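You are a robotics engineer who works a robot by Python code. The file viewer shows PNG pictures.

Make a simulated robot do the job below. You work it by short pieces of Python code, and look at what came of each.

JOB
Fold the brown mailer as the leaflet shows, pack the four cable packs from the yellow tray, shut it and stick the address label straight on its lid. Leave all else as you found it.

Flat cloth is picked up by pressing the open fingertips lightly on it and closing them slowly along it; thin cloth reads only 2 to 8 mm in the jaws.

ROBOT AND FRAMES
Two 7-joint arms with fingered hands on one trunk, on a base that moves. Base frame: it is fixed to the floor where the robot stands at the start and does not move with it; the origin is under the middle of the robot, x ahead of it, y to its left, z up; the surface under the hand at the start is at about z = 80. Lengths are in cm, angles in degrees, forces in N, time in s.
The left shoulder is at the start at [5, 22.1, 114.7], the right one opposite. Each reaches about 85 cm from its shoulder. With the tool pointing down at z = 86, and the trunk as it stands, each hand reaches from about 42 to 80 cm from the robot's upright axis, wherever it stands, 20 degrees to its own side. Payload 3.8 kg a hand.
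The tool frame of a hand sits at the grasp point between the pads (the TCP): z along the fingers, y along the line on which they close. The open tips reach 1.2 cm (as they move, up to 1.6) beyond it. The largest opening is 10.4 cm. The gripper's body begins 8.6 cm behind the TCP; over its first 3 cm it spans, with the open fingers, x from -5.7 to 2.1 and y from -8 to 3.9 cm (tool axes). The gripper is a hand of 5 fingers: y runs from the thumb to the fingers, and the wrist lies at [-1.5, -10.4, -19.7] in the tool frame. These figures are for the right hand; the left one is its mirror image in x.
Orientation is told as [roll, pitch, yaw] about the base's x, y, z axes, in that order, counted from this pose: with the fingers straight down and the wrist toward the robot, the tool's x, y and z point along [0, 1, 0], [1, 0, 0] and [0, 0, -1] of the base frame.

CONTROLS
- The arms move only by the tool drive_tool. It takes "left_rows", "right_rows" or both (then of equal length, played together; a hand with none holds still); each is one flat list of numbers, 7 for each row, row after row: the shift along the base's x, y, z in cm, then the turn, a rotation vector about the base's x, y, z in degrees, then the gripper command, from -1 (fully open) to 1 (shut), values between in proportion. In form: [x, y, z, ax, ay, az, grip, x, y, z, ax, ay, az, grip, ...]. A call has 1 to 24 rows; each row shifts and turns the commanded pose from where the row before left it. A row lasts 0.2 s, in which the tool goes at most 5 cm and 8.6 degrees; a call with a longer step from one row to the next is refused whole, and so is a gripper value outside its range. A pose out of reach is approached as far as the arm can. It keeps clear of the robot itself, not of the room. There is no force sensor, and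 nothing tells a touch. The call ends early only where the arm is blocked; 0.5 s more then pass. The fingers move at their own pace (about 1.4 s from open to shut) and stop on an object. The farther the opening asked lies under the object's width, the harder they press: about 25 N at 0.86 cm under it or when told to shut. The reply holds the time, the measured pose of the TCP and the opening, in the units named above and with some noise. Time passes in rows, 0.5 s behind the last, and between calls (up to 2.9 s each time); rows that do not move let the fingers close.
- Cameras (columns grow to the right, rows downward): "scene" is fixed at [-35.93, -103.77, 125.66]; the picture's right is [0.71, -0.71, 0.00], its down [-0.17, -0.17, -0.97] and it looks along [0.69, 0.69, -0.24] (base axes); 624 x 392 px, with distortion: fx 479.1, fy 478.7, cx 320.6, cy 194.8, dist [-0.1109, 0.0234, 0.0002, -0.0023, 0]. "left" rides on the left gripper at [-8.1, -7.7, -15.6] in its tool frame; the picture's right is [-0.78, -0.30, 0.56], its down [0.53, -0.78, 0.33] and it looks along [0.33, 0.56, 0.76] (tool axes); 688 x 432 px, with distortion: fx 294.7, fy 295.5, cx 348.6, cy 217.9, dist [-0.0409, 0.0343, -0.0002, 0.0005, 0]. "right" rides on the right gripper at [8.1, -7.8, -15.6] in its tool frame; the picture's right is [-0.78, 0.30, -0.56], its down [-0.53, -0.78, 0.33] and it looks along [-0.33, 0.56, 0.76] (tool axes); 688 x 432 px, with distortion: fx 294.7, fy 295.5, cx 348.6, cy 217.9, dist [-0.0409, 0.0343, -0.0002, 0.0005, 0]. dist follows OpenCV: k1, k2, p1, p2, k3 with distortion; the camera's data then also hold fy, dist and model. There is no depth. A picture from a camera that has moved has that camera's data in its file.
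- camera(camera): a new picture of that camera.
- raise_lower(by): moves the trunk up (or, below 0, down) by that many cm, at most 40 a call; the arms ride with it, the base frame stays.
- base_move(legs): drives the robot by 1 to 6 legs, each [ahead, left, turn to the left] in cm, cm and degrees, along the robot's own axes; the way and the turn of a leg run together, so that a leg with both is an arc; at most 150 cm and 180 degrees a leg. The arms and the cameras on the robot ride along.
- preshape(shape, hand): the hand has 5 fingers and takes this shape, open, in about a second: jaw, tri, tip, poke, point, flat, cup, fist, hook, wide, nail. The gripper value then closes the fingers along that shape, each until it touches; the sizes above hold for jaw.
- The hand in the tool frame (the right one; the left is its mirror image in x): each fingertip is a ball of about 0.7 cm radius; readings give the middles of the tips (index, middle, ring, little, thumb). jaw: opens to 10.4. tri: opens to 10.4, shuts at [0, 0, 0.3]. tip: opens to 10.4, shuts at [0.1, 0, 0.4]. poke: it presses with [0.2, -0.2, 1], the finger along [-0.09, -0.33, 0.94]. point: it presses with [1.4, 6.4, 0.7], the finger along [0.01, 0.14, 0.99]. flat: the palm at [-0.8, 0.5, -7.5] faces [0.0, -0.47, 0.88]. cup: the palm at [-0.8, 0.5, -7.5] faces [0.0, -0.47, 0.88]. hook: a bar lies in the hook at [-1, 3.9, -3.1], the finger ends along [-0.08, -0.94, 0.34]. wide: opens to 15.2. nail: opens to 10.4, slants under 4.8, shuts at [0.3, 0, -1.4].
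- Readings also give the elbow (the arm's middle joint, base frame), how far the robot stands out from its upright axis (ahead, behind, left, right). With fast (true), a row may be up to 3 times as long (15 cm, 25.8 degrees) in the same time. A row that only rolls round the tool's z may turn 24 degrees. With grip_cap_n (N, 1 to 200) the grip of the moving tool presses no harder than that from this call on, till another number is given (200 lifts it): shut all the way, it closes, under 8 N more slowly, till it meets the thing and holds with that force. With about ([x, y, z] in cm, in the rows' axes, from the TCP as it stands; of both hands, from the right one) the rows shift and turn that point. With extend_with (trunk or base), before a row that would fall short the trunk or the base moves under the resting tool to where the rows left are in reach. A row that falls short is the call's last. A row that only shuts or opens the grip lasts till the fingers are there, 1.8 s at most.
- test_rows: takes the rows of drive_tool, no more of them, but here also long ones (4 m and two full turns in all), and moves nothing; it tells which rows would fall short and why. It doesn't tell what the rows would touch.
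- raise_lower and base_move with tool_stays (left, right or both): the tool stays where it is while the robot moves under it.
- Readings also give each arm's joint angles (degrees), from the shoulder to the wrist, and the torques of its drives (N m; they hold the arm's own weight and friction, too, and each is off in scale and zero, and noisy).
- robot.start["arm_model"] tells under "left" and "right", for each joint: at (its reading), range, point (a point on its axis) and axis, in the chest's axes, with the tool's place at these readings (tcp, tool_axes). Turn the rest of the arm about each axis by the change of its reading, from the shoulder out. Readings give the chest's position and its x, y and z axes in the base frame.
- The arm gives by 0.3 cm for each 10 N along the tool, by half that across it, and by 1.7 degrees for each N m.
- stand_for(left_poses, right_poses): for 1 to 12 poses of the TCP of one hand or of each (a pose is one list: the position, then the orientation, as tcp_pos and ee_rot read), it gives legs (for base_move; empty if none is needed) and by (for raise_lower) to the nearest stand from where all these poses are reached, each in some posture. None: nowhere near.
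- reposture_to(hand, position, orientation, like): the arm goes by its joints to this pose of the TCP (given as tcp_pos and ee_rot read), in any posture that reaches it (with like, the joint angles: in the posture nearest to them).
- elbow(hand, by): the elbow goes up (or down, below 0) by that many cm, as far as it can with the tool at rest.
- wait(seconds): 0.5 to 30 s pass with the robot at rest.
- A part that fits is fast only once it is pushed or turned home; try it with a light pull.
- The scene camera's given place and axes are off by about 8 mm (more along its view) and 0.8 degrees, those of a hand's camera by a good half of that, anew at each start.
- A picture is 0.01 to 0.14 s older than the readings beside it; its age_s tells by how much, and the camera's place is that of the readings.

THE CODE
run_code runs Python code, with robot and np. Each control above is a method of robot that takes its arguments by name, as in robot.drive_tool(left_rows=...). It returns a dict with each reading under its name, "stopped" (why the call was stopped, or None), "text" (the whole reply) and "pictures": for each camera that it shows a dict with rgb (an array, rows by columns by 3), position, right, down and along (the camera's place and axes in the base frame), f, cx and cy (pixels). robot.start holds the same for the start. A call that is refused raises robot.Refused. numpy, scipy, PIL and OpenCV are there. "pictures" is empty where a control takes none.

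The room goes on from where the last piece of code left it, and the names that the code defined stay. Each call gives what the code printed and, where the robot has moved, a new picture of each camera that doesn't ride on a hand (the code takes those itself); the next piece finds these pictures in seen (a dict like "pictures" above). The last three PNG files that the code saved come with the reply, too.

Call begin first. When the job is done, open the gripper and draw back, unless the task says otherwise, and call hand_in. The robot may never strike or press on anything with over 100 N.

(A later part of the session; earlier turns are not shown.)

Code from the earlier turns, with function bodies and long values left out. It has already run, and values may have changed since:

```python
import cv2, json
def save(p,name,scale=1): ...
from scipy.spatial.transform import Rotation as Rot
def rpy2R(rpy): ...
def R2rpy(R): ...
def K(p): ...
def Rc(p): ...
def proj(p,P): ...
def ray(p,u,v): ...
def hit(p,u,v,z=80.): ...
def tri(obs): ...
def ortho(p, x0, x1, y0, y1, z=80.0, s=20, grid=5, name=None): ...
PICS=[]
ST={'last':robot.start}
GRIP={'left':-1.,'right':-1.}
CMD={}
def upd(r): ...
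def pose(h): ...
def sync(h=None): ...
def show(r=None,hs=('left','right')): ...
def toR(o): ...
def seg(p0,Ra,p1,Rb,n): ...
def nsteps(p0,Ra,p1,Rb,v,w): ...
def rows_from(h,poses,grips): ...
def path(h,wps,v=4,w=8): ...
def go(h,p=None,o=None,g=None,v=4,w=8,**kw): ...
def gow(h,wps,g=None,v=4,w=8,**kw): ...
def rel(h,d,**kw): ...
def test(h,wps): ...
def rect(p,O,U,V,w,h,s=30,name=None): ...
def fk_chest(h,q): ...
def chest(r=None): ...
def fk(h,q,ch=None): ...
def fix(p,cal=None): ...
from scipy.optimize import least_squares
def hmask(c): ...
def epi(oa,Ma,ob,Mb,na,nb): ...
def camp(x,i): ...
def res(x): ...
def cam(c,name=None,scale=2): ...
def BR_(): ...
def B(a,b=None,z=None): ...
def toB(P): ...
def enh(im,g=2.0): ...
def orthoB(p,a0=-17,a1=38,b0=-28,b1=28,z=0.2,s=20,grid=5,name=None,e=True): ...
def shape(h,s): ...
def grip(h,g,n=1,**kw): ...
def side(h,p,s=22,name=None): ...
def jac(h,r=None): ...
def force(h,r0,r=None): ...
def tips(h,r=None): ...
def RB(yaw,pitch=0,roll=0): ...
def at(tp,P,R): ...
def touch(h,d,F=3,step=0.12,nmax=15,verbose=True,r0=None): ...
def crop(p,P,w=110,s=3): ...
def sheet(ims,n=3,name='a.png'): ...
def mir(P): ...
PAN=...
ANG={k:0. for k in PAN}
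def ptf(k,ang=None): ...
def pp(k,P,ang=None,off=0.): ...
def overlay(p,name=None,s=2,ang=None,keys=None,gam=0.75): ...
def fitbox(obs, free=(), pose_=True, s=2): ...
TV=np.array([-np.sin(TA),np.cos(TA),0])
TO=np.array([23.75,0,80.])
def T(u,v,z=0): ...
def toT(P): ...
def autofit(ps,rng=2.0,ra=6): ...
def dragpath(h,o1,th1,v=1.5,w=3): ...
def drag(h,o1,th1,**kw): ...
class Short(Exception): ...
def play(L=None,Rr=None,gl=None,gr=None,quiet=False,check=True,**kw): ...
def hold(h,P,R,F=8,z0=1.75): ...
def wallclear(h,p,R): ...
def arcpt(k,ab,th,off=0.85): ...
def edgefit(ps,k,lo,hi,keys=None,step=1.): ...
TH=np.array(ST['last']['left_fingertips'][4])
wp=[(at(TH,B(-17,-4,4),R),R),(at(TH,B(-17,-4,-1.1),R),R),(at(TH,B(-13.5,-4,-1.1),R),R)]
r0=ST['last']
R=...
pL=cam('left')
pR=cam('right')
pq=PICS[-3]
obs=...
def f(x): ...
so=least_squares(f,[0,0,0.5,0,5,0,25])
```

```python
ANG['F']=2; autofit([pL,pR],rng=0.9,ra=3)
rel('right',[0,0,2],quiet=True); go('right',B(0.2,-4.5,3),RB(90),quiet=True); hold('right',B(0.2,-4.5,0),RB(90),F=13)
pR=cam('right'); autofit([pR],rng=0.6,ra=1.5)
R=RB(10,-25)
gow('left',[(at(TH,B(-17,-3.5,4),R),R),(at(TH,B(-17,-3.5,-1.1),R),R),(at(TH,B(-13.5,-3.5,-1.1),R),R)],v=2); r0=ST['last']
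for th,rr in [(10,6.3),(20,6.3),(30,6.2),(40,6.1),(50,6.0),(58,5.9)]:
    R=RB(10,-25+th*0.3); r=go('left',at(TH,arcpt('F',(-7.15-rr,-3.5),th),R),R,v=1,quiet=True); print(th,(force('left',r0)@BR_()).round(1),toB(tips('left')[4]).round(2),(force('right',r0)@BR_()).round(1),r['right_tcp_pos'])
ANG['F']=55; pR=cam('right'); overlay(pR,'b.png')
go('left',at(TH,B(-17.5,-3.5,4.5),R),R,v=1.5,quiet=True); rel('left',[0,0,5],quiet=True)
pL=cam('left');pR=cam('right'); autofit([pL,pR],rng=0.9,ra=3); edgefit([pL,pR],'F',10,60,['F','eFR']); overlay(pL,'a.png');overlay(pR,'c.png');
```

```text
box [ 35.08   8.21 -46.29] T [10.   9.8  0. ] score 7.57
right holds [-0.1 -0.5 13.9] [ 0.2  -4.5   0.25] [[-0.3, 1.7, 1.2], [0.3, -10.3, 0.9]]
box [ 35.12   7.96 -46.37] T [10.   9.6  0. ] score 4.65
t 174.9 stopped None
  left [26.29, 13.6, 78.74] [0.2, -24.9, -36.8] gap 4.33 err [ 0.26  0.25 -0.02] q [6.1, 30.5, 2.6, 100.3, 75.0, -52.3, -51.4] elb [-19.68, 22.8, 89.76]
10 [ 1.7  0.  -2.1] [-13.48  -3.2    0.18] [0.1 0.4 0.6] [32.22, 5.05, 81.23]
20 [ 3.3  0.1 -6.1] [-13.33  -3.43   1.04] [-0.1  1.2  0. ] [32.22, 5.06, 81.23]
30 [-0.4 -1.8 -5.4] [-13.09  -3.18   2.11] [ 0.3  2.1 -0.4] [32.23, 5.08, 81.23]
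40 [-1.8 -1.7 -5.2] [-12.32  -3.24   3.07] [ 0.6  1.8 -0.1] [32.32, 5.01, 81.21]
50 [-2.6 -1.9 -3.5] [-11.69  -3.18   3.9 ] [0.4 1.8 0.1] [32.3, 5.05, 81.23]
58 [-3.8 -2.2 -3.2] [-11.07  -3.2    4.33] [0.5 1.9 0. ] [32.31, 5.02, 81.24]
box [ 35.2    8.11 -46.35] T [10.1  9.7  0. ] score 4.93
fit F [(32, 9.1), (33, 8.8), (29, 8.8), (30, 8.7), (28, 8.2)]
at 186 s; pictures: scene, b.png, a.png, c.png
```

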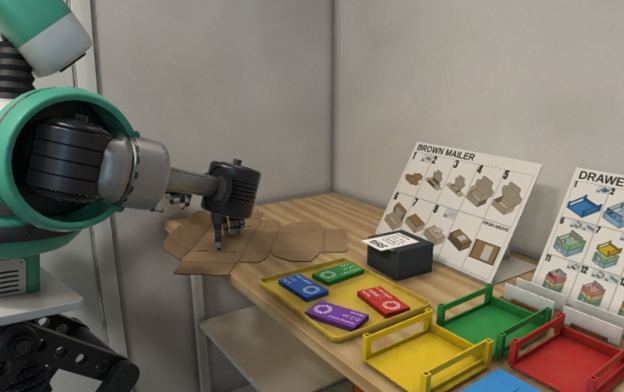

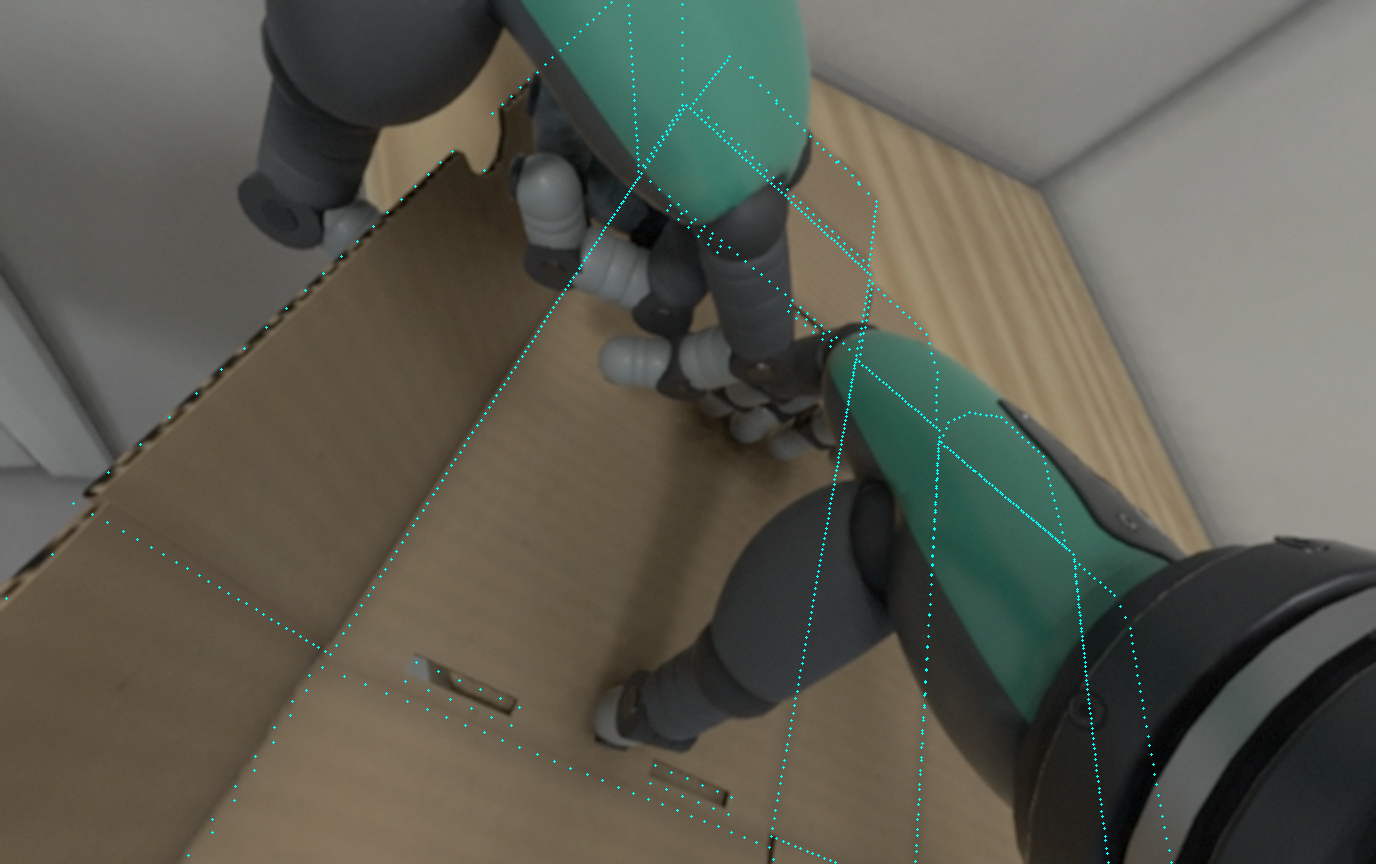

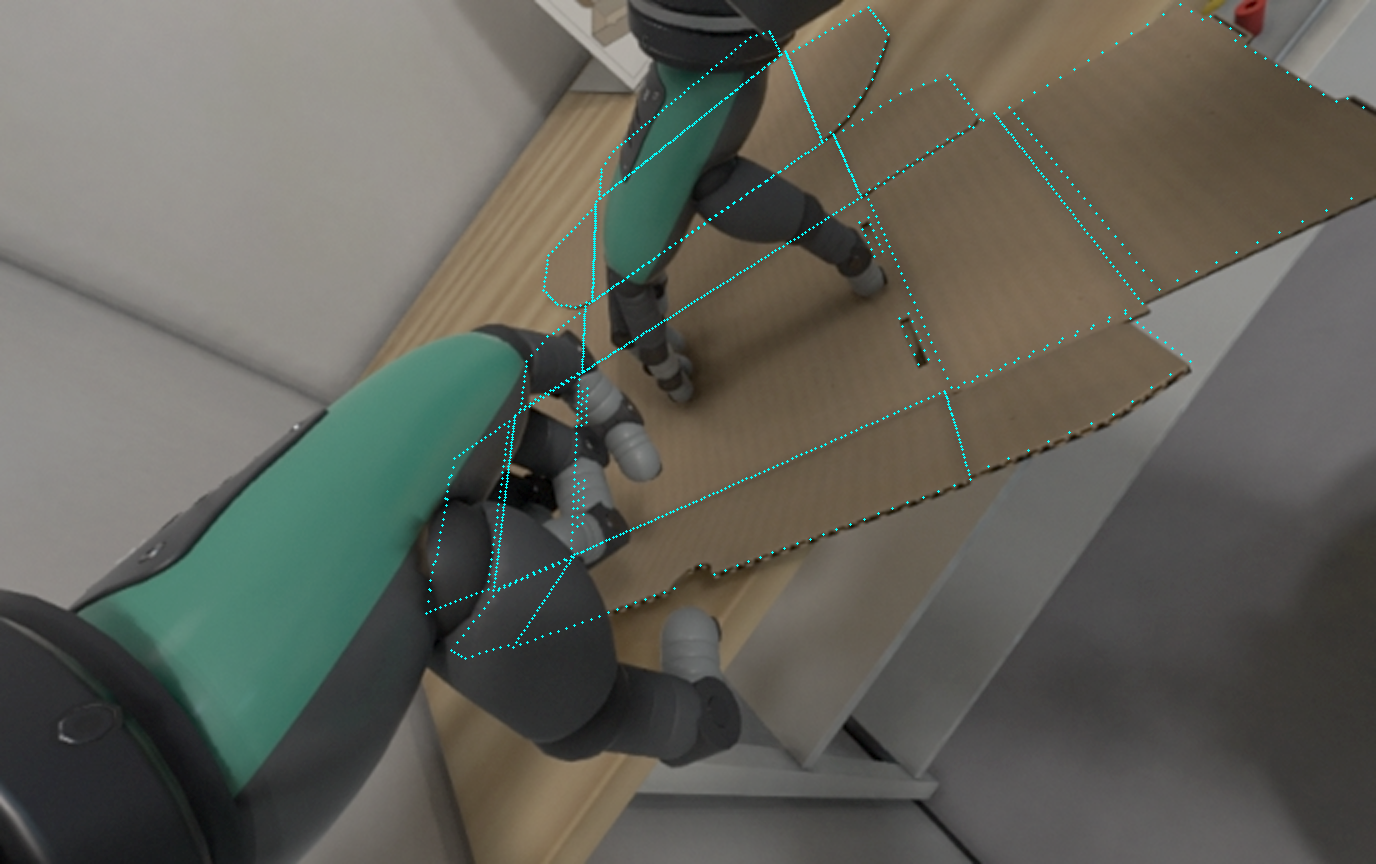

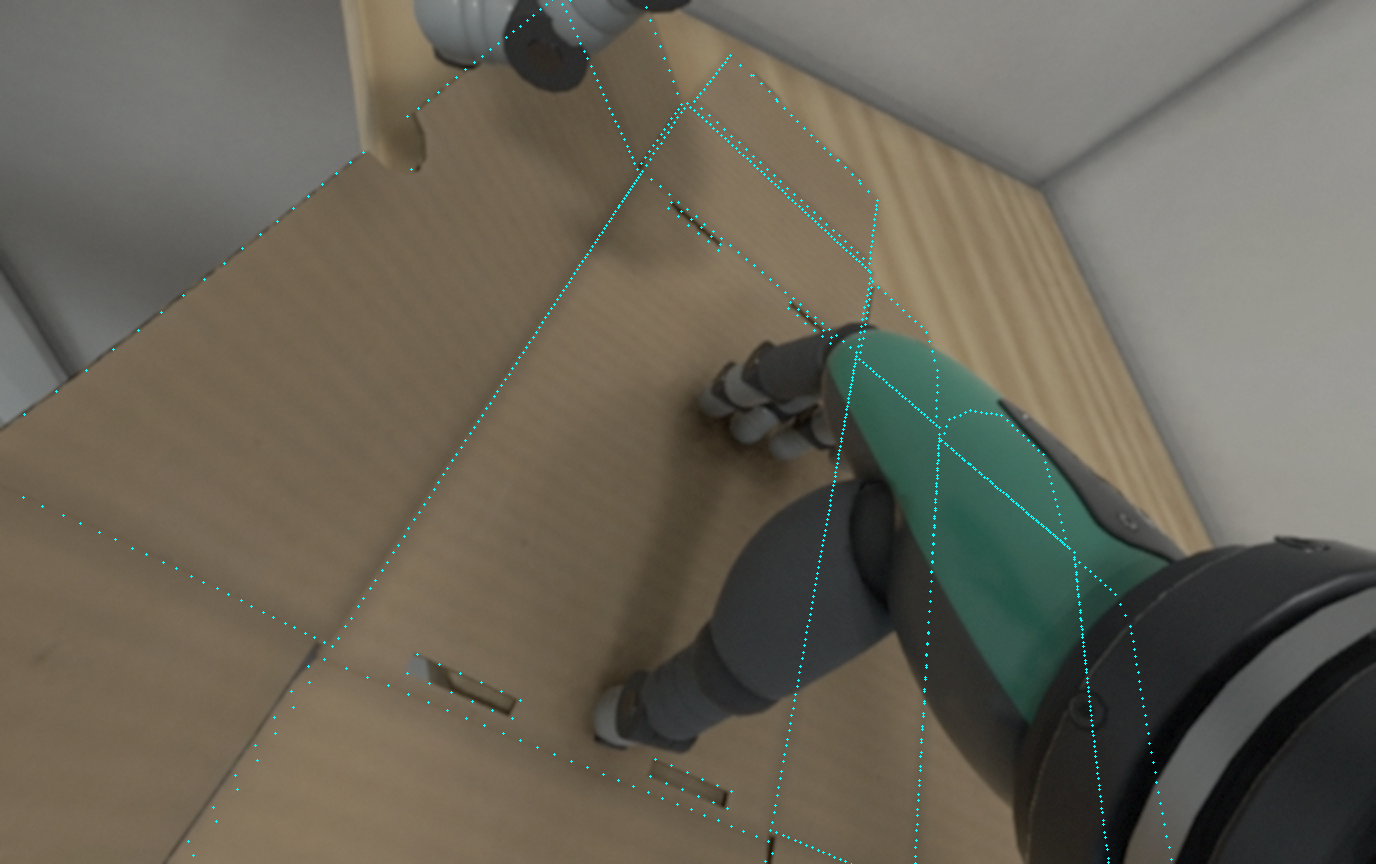

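```python
R=RB(20,-8); bq=6.5
wp=[(at(TH,B(-16.5,bq,7),R),R),(at(TH,B(-15.5,bq,2.3),R),R),(at(TH,arcpt('F',(-13.3,bq),29),R),R)]
print([round(float(wallclear('left',*w)),1) for w in wp])
R=RB(35,-5); bq=6
wp=[(at(TH,B(-16.5,bq-1,7),R),R),(at(TH,B(-15,bq-1,2.3),R),R),(at(TH,arcpt('F',(-13.3,bq),29),R),R)]
print([round(float(wallclear('left',*w)),1) for w in wp])
assert min(wallclear('left',*w) for w in wp)>1
gow('left',wp,v=2); r0=ST['last']
for th,rr,yw in [(45,6.2,35),(60,6.1,30),(75,6.0,20),(90,6.0,12),(100,6,10),(107,6,10)]:
    R=RB(yw,-5); r=go('left',at(TH,arcpt('F',(-7.15-rr,bq),th),R),R,v=1,quiet=True); print(th,(force('left',r0)@BR_()).round(1),toB(tips('left')[4]).round(2),(force('right',r0)@BR_()).round(1))
pR=cam('right'); edgefit([pR],'F',90,115,['F','eFR']); overlay(pR,'b.png')
go('left',at(TH,arcpt('F',(-13.2,bq),72),R),R,v=1,quiet=True); rel('left',[0,0,6],quiet=True)
pL=cam('left');pR=cam('right'); autofit([pL,pR],rng=0.6,ra=1.5); edgefit([pL,pR],'F',65,100,['F','eFR']); overlay(pL,'a.png');overlay(pR,'c.png');
```

```text
[1.0, 1.6, 3.1]
[4.6, 5.6, 6.0]
t 191.4 stopped None
  left [33.98, 21.22, 80.99] [-0.3, -5.0, -11.3] gap 4.4 err [ 0.28  0.16 -0.11] q [30.7, 33.8, -9.7, 87.4, 43.7, -63.7, -10.3] elb [-9.81, 24.48, 93.67]
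45 [-1.2  0.6 -2.7] [-11.93   6.4    3.76] [-0.  -0.2  0.2]
60 [-3.4  1.  -3.4] [-11.05   6.3    4.49] [-0.2 -0.6  0.3]
75 [-4.2  1.8 -3.2] [-9.51  6.37  5.47] [ 0.1 -0.4  0.6]
90 [-4.9  2.1 -2.6] [-8.08  6.36  5.94] [ 0.5 -0.5  0.4]
100 [-6.4  1.6 -1.9] [-6.96  6.13  6.01] [ 0.3  0.3 -0.4]
107 [-6.   1.1 -1.9] [-6.39  6.21  6.04] [ 0.1  0.5 -0.5]
fit F [(107, 3.7), (109, 3.4), (108, 3.3), (106, 2.9), (110, 2.8)]
box [ 35.3    8.18 -46.13] T [10.2  9.8  0. ] score 6.7
fit F [(87, 7.0), (77, 6.8), (75, 6.7), (78, 6.6), (74, 6.5)]
at 203 s; pictures: scene, b.png, a.png, c.png
```

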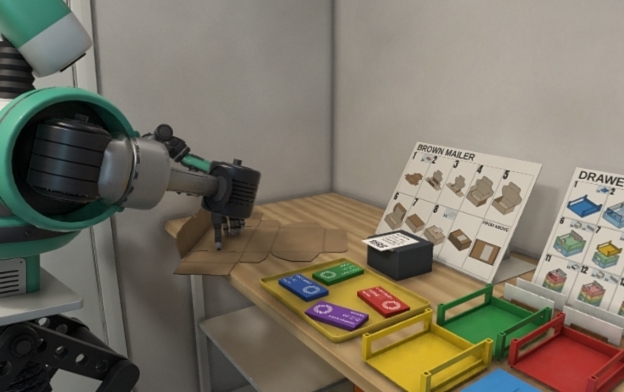

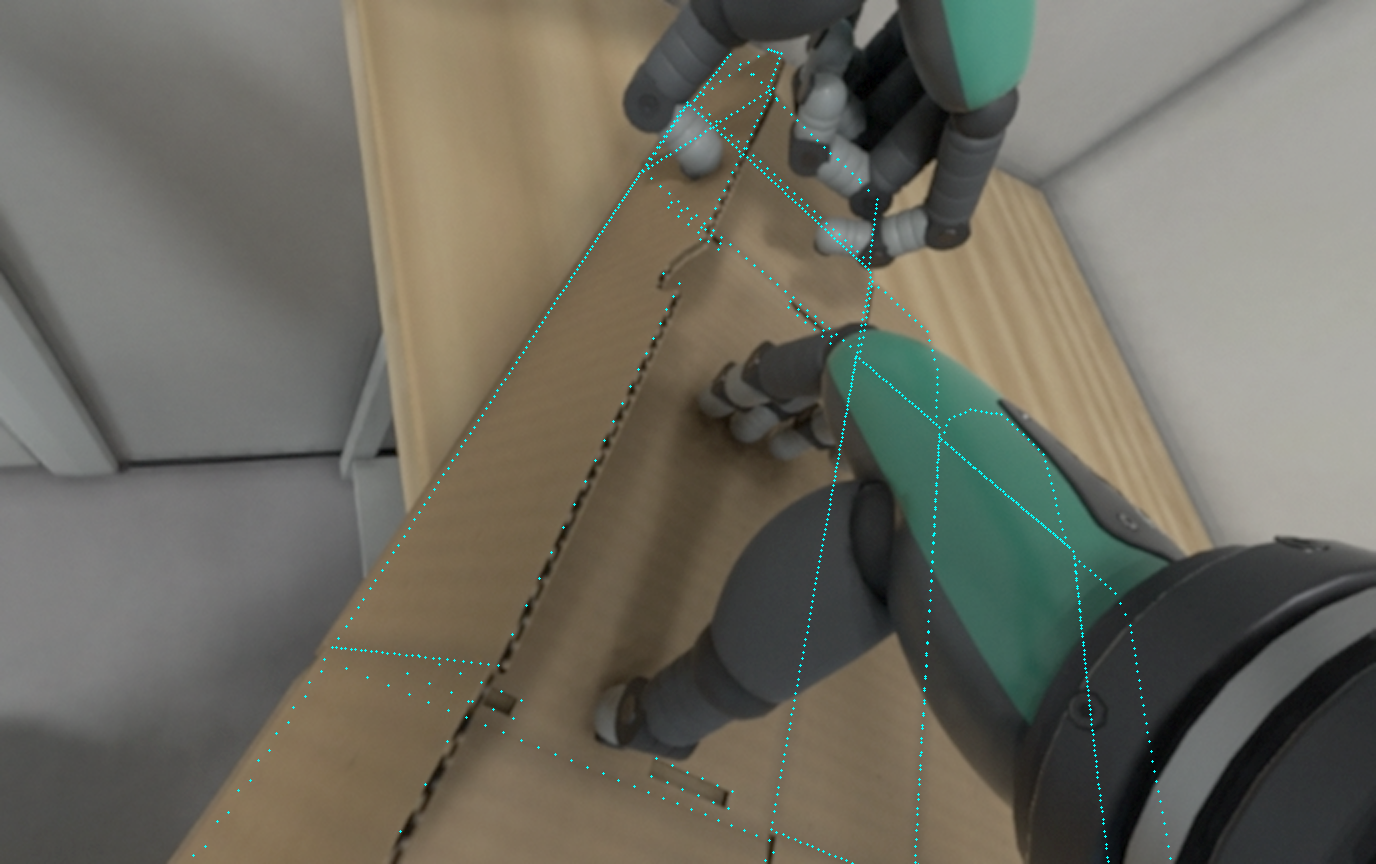

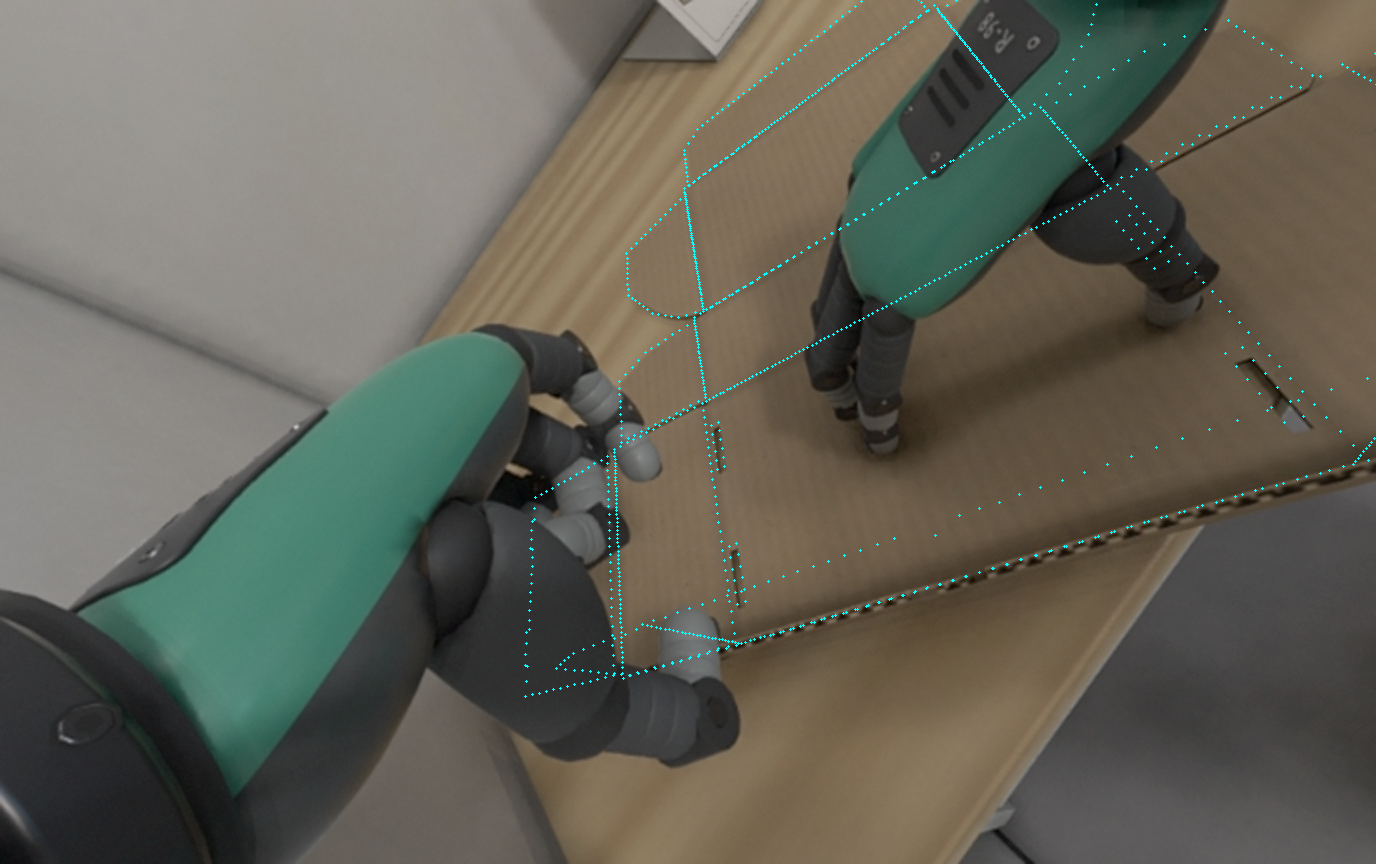

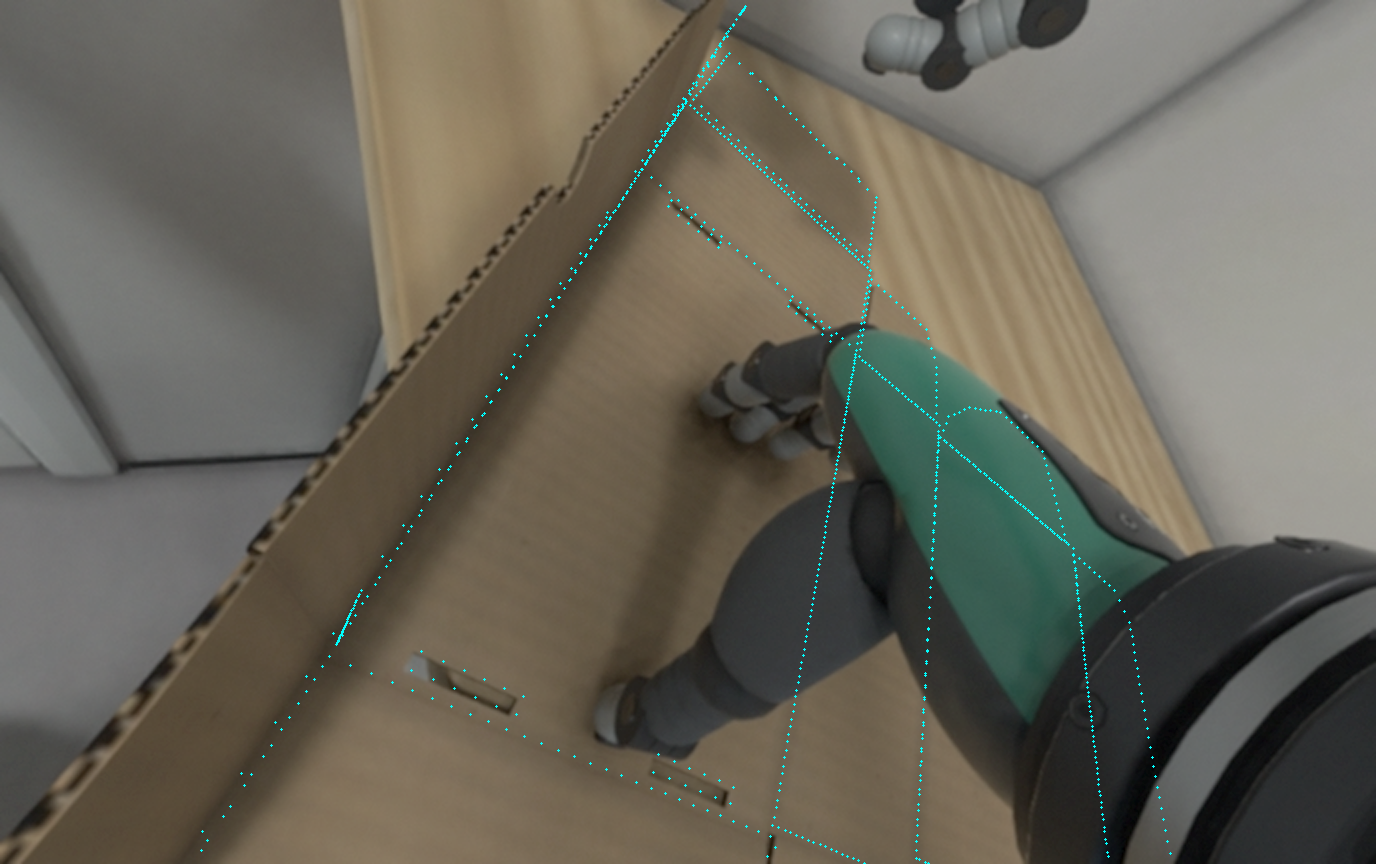

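```python
fitbox([(pR,'F',(-14.3,-1),548,188),(pR,'F',(-14.3,1),588,138),(pR,'F',(-14.3,-11),253,549)],['F'],False)
R=RB(10,-5)
gow('left',[(at(TH,arcpt('F',(-13.2,bq),68),R),R),(at(TH,arcpt('F',(-13.2,bq),90),R),R)],v=1.5,quiet=True)
for th in [105,115,121]:
    r=go('left',at(TH,arcpt('F',(-13.15,bq),th),R),R,v=1,quiet=True); print(th,(force('left',r0)@BR_()).round(1),toB(tips('left')[4]).round(2),(force('right',r0)@BR_()).round(1))
pR=cam('right'); edgefit([pR],'F',112,130,['F','eFR']); overlay(pR,'b.png')
gow('left',[(at(TH,arcpt('F',(-13.2,bq),100),R),R),(at(TH,arcpt('F',(-13.2,bq),76),R),R)],v=1.5,quiet=True); rel('left',[0,0,6],quiet=True)
pR=cam('right'); ANG['F']=88; overlay(pR,'c.png'); upd(robot.wait(seconds=15)); pR2=cam('right'); overlay(pR2,'a.png');
```

```text
box [35.3   8.18 80.  ] -46.1 {'F': np.float64(74.9)} res [ 1.7 -4.8 -2.1  0.2  2.  -1.4]
105 [-5.2  1.7 -1.8] [-6.48  6.2   5.83] [ 0.3  0.7 -0.2]
115 [-5.6  1.4 -1.6] [-5.38  6.07  5.81] [-0.1  0.5 -0.1]
121 [-6.2  1.  -1.3] [-4.88  6.15  5.49] [-0.1  1.7 -1. ]
fit F [(121, 3.8), (120, 3.6), (122, 3.4), (123, 3.3), (124, 3.0)]
at 231 s; pictures: scene, b.png, c.png, a.png
```

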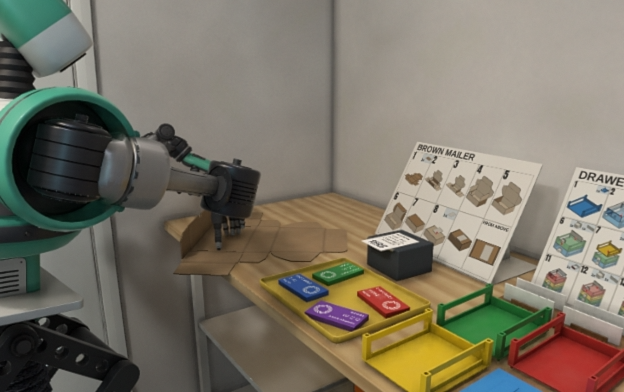

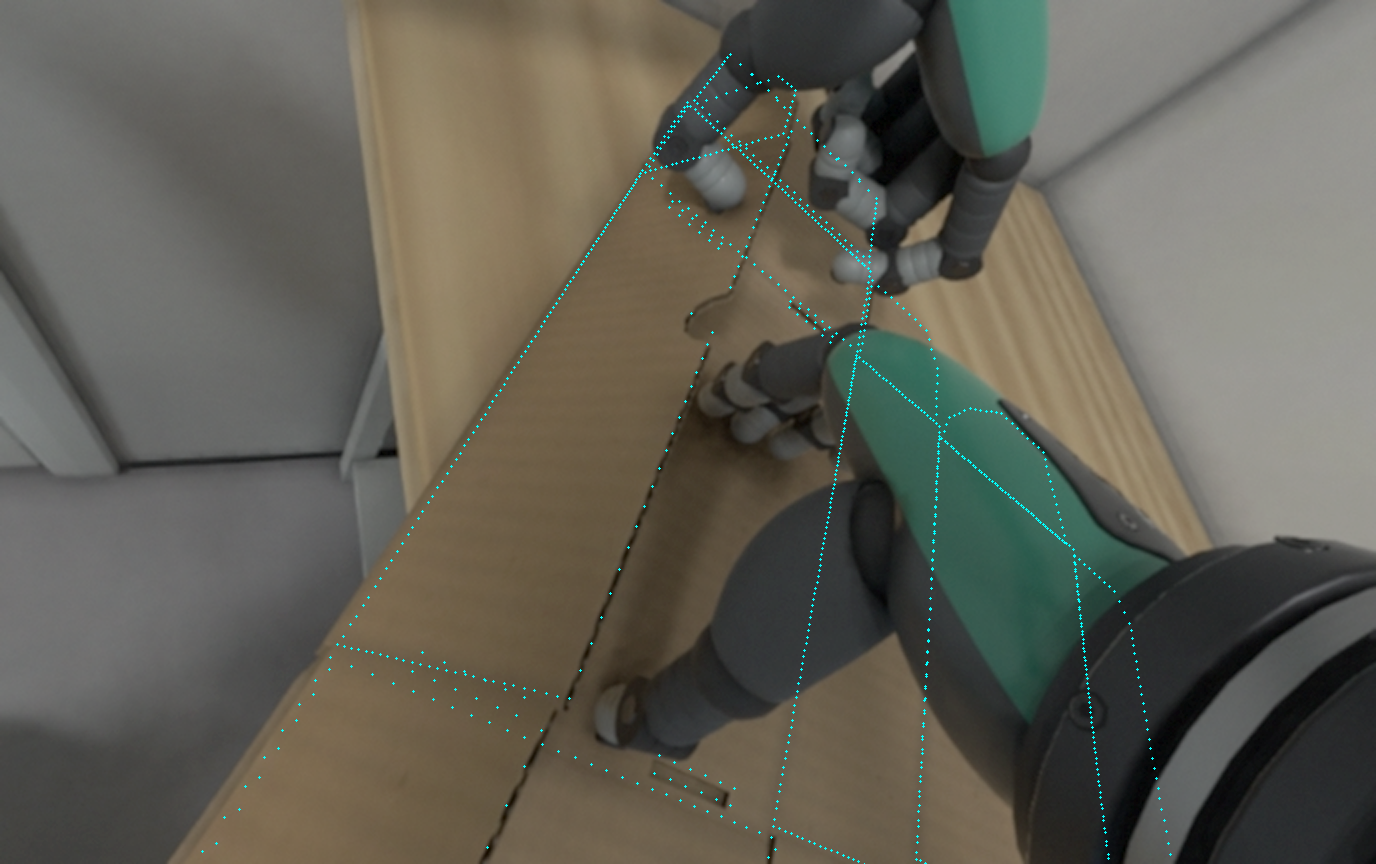

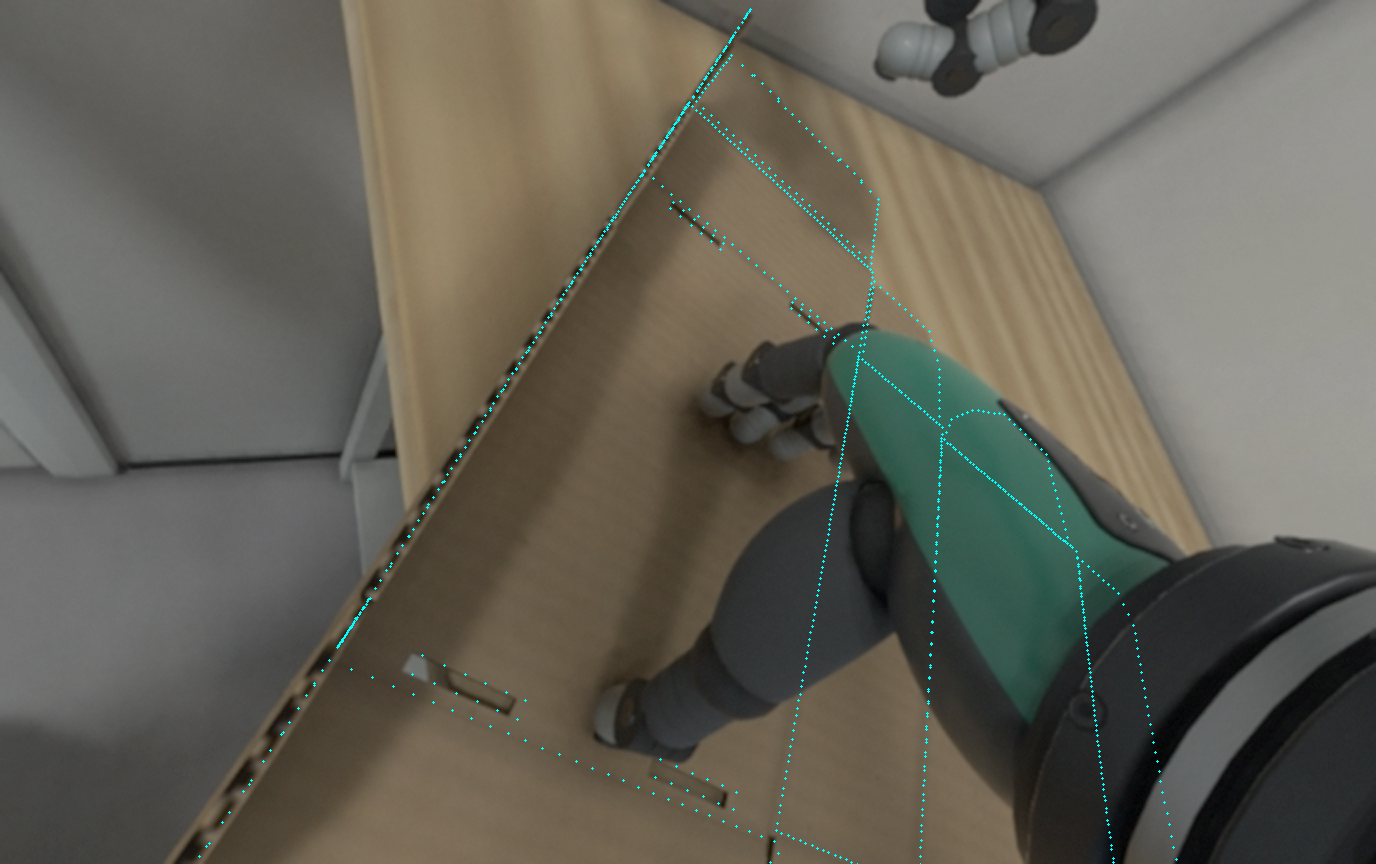

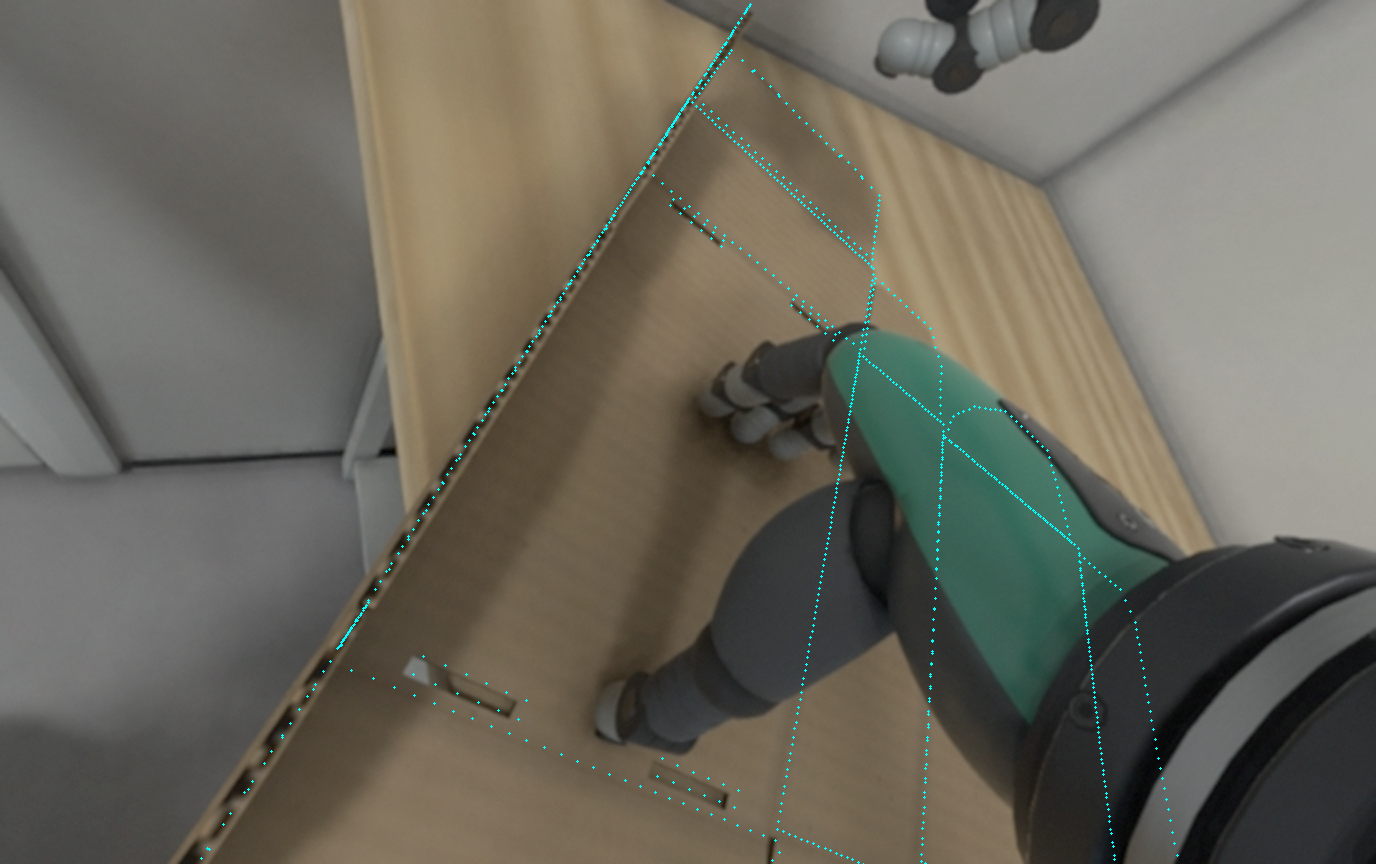

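```python
ANG['F']=88
gow('right',[(CMD['right'][0]+[0,0,4],None),(B(8,-12,10),RB(80))],quiet=True)
go('right',B(12,-26,8),RB(65,-10),quiet=True)
shape('right','flat')
go('left',B(-8,0,16),RB(10),quiet=True); shape('left','poke')
go('left',B(-5,-14,13),RB(10))
pL=cam('left');pR=cam('right'); autofit([pL,pR],rng=0.6,ra=1.5); overlay(pL,'a.png');overlay(pR,'b.png'); show()
print(toT(B([[-5,-15,0],[-4,-17,0]])))
```

```text
flat [[1.1, 9.13, -1.81], [-1.0, 10.03, -1.55], [-3.19, 9.31, -1.83], [-5.29, 7.28, -3.25], [4.77, 5.29, -4.57]] 0.0 [25.32, -18.51, 87.85]
poke [[-0.17, 0.66, 0.52], [0.9, -0.28, -4.07], [2.46, -0.68, -5.13], [3.86, -0.9, -5.69], [-1.16, 0.05, -3.96]] 0.04 [29.99, 13.92, 96.03]
t 241.2 stopped None
  left [21.99, 2.39, 93.0] [0.0, 0.1, -36.3] gap 0.04 err [0.25 0.31 0.  ] q [34.7, 34.0, -19.8, 122.6, 51.0, -90.9, 1.3] elb [-8.34, 24.12, 93.78]
box [ 35.19   8.33 -46.62] T [10.1 10.   0. ] score 5.54
t 241.2 stopped None
  left [21.99, 2.39, 93.0] [0.0, 0.1, -36.3] gap 0.04 err [0.25 0.31 0.  ] q [34.7, 34.0, -19.8, 122.6, 51.0, -90.9, 1.3] elb [-8.34, 24.12, 93.78]
  right [25.33, -18.48, 87.84] [0.2, -9.9, 18.8] gap 0.0 err [ 0.46  0.01 -0.16] q [77.7, 52.5, -86.7, 126.7, 28.8, -66.6, 70.9] elb [3.88, -55.94, 108.17]
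[[-3.11158508  1.20159094  0.        ]
 [-3.55185889 -0.99070442  0.        ]]
at 241 s; pictures: scene, a.png, b.png
```

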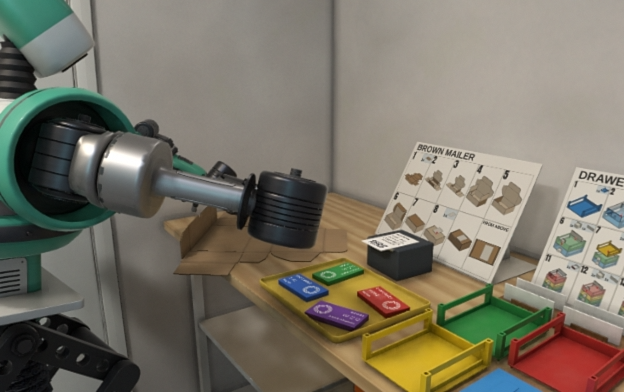

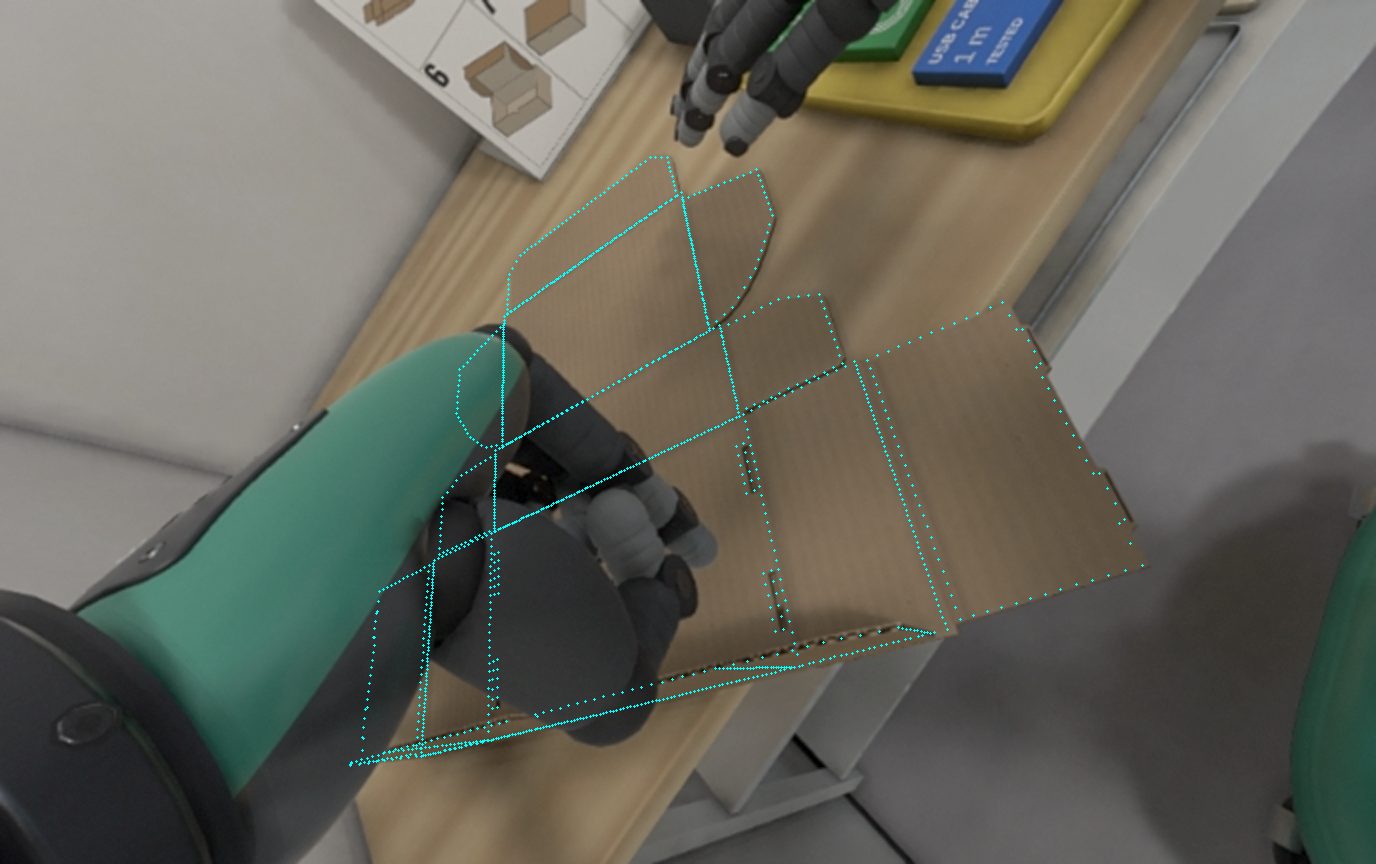

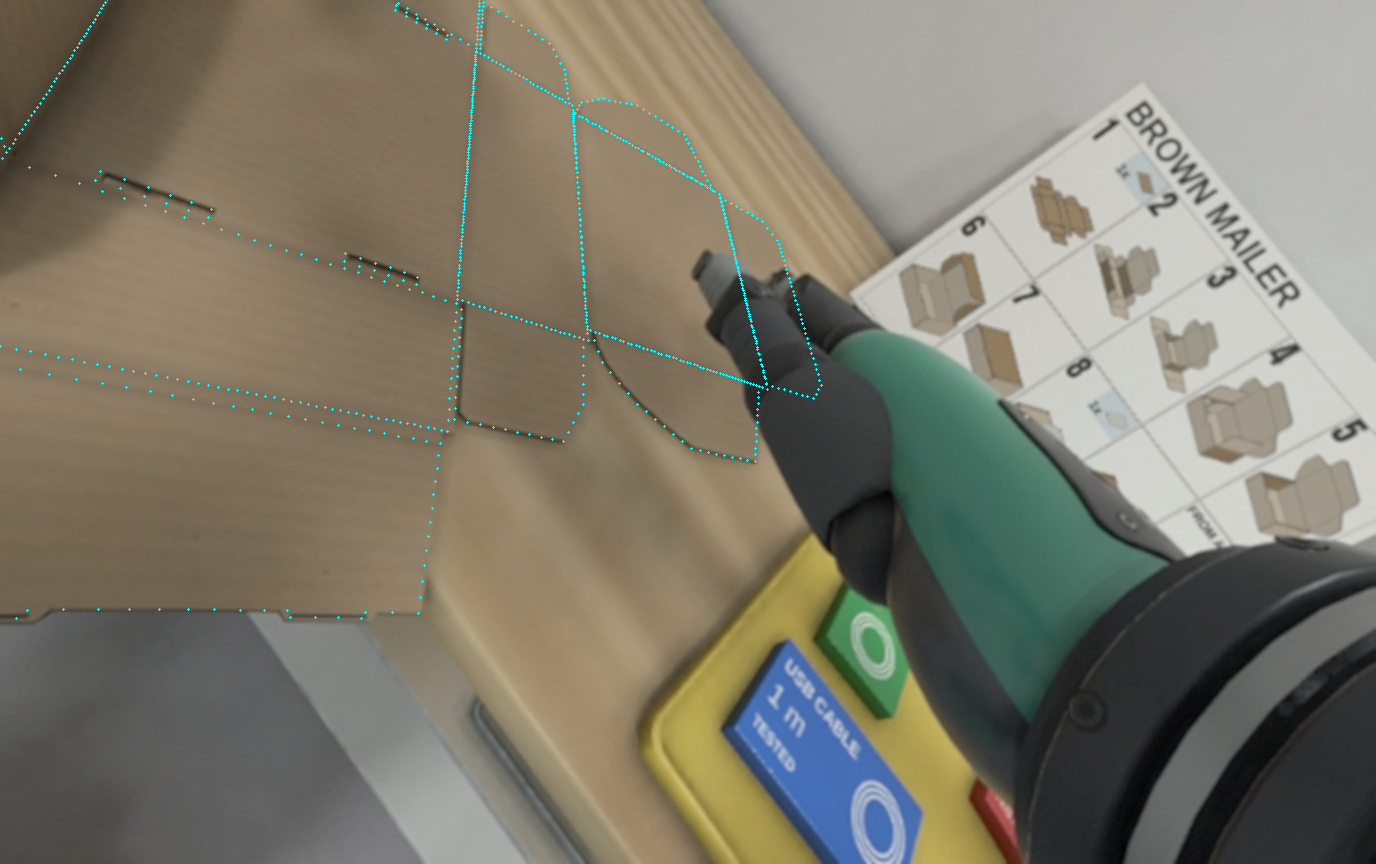

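```python
go('left',B(-7.4,-13.5,13),RB(0),quiet=True); shape('left','tri'); grip('left',0.3)
go('right',B(17,-22,10),RB(80,-15),quiet=True); shape('right','nail'); grip('right',0.15)
THr=np.array(ST['last']['right_fingertips'][4])
go('left',B(-7.35,-13.5,5.2),RB(0),v=2)
pL=cam('left'); overlay(pL,'b.png')
r0=ST['last']; grip('left',1.0); print((force('left',r0)@BR_()).round(1))
def rotabout(pr,O,ax,deg):
    Q=Rot.from_rotvec(np.array(ax)*np.radians(deg)).as_matrix(); return (O+Q@(pr[0]-O),Q@pr[1])
P0=CMD['left']
for al in (4,8,13):
    r=go('left',*rotabout(P0,TO,TV,-al),w=2,quiet=True); print(al,(force('left',r0)@BR_()).round(1))
pR=cam('right'); overlay(pR,'a.png');
```

```text
tri [[-0.73, 5.58, 0.41], [0.98, 5.1, 0.56], [2.48, -0.72, -5.55], [3.74, -0.7, -6.2], [0.02, -5.58, 0.18]] 9.35 [20.7, 4.42, 92.95]
grip left 0.3 gap 3.55 [[-0.71, 2.53, 0.4], [0.83, 2.5, 0.42], [2.49, -0.66, -5.6], [3.64, -0.8, -6.23], [0.06, -2.59, 0.38]]
nail [[0.04, 5.86, 0.22], [-0.9, -0.26, -4.49], [-2.43, -0.66, -4.99], [-3.7, -0.9, -5.58], [1.18, -5.08, 0.44]] 9.94 [31.29, -18.94, 90.04]
grip right 0.15 gap 4.11 [[0.07, 2.66, -1.44], [-0.86, -0.48, -4.78], [-2.53, -0.67, -5.63], [-3.71, -0.77, -6.19], [0.03, -2.64, -1.52]]
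t 250.4 stopped None
  left [20.6, 4.33, 85.21] [0.0, 0.1, -46.8] gap 3.62 err [ 0.27 -0.07  0.01] q [22.7, 38.2, -17.1, 118.7, 56.7, -79.9, -16.9] elb [-13.3, 25.67, 92.72]
grip left 1.0 gap 0.05 [[-0.84, 0.29, 0.4], [0.79, 0.44, 0.12], [2.48, -0.63, -5.73], [3.64, -0.75, -6.36], [0.06, -0.81, 0.19]]
[-0.4  0.4 -0.1]
4 [1.5 0.5 2.4]
8 [1.  0.4 3.3]
13 [0.5 0.6 3.7]
at 255 s; pictures: scene, b.png, a.png
```

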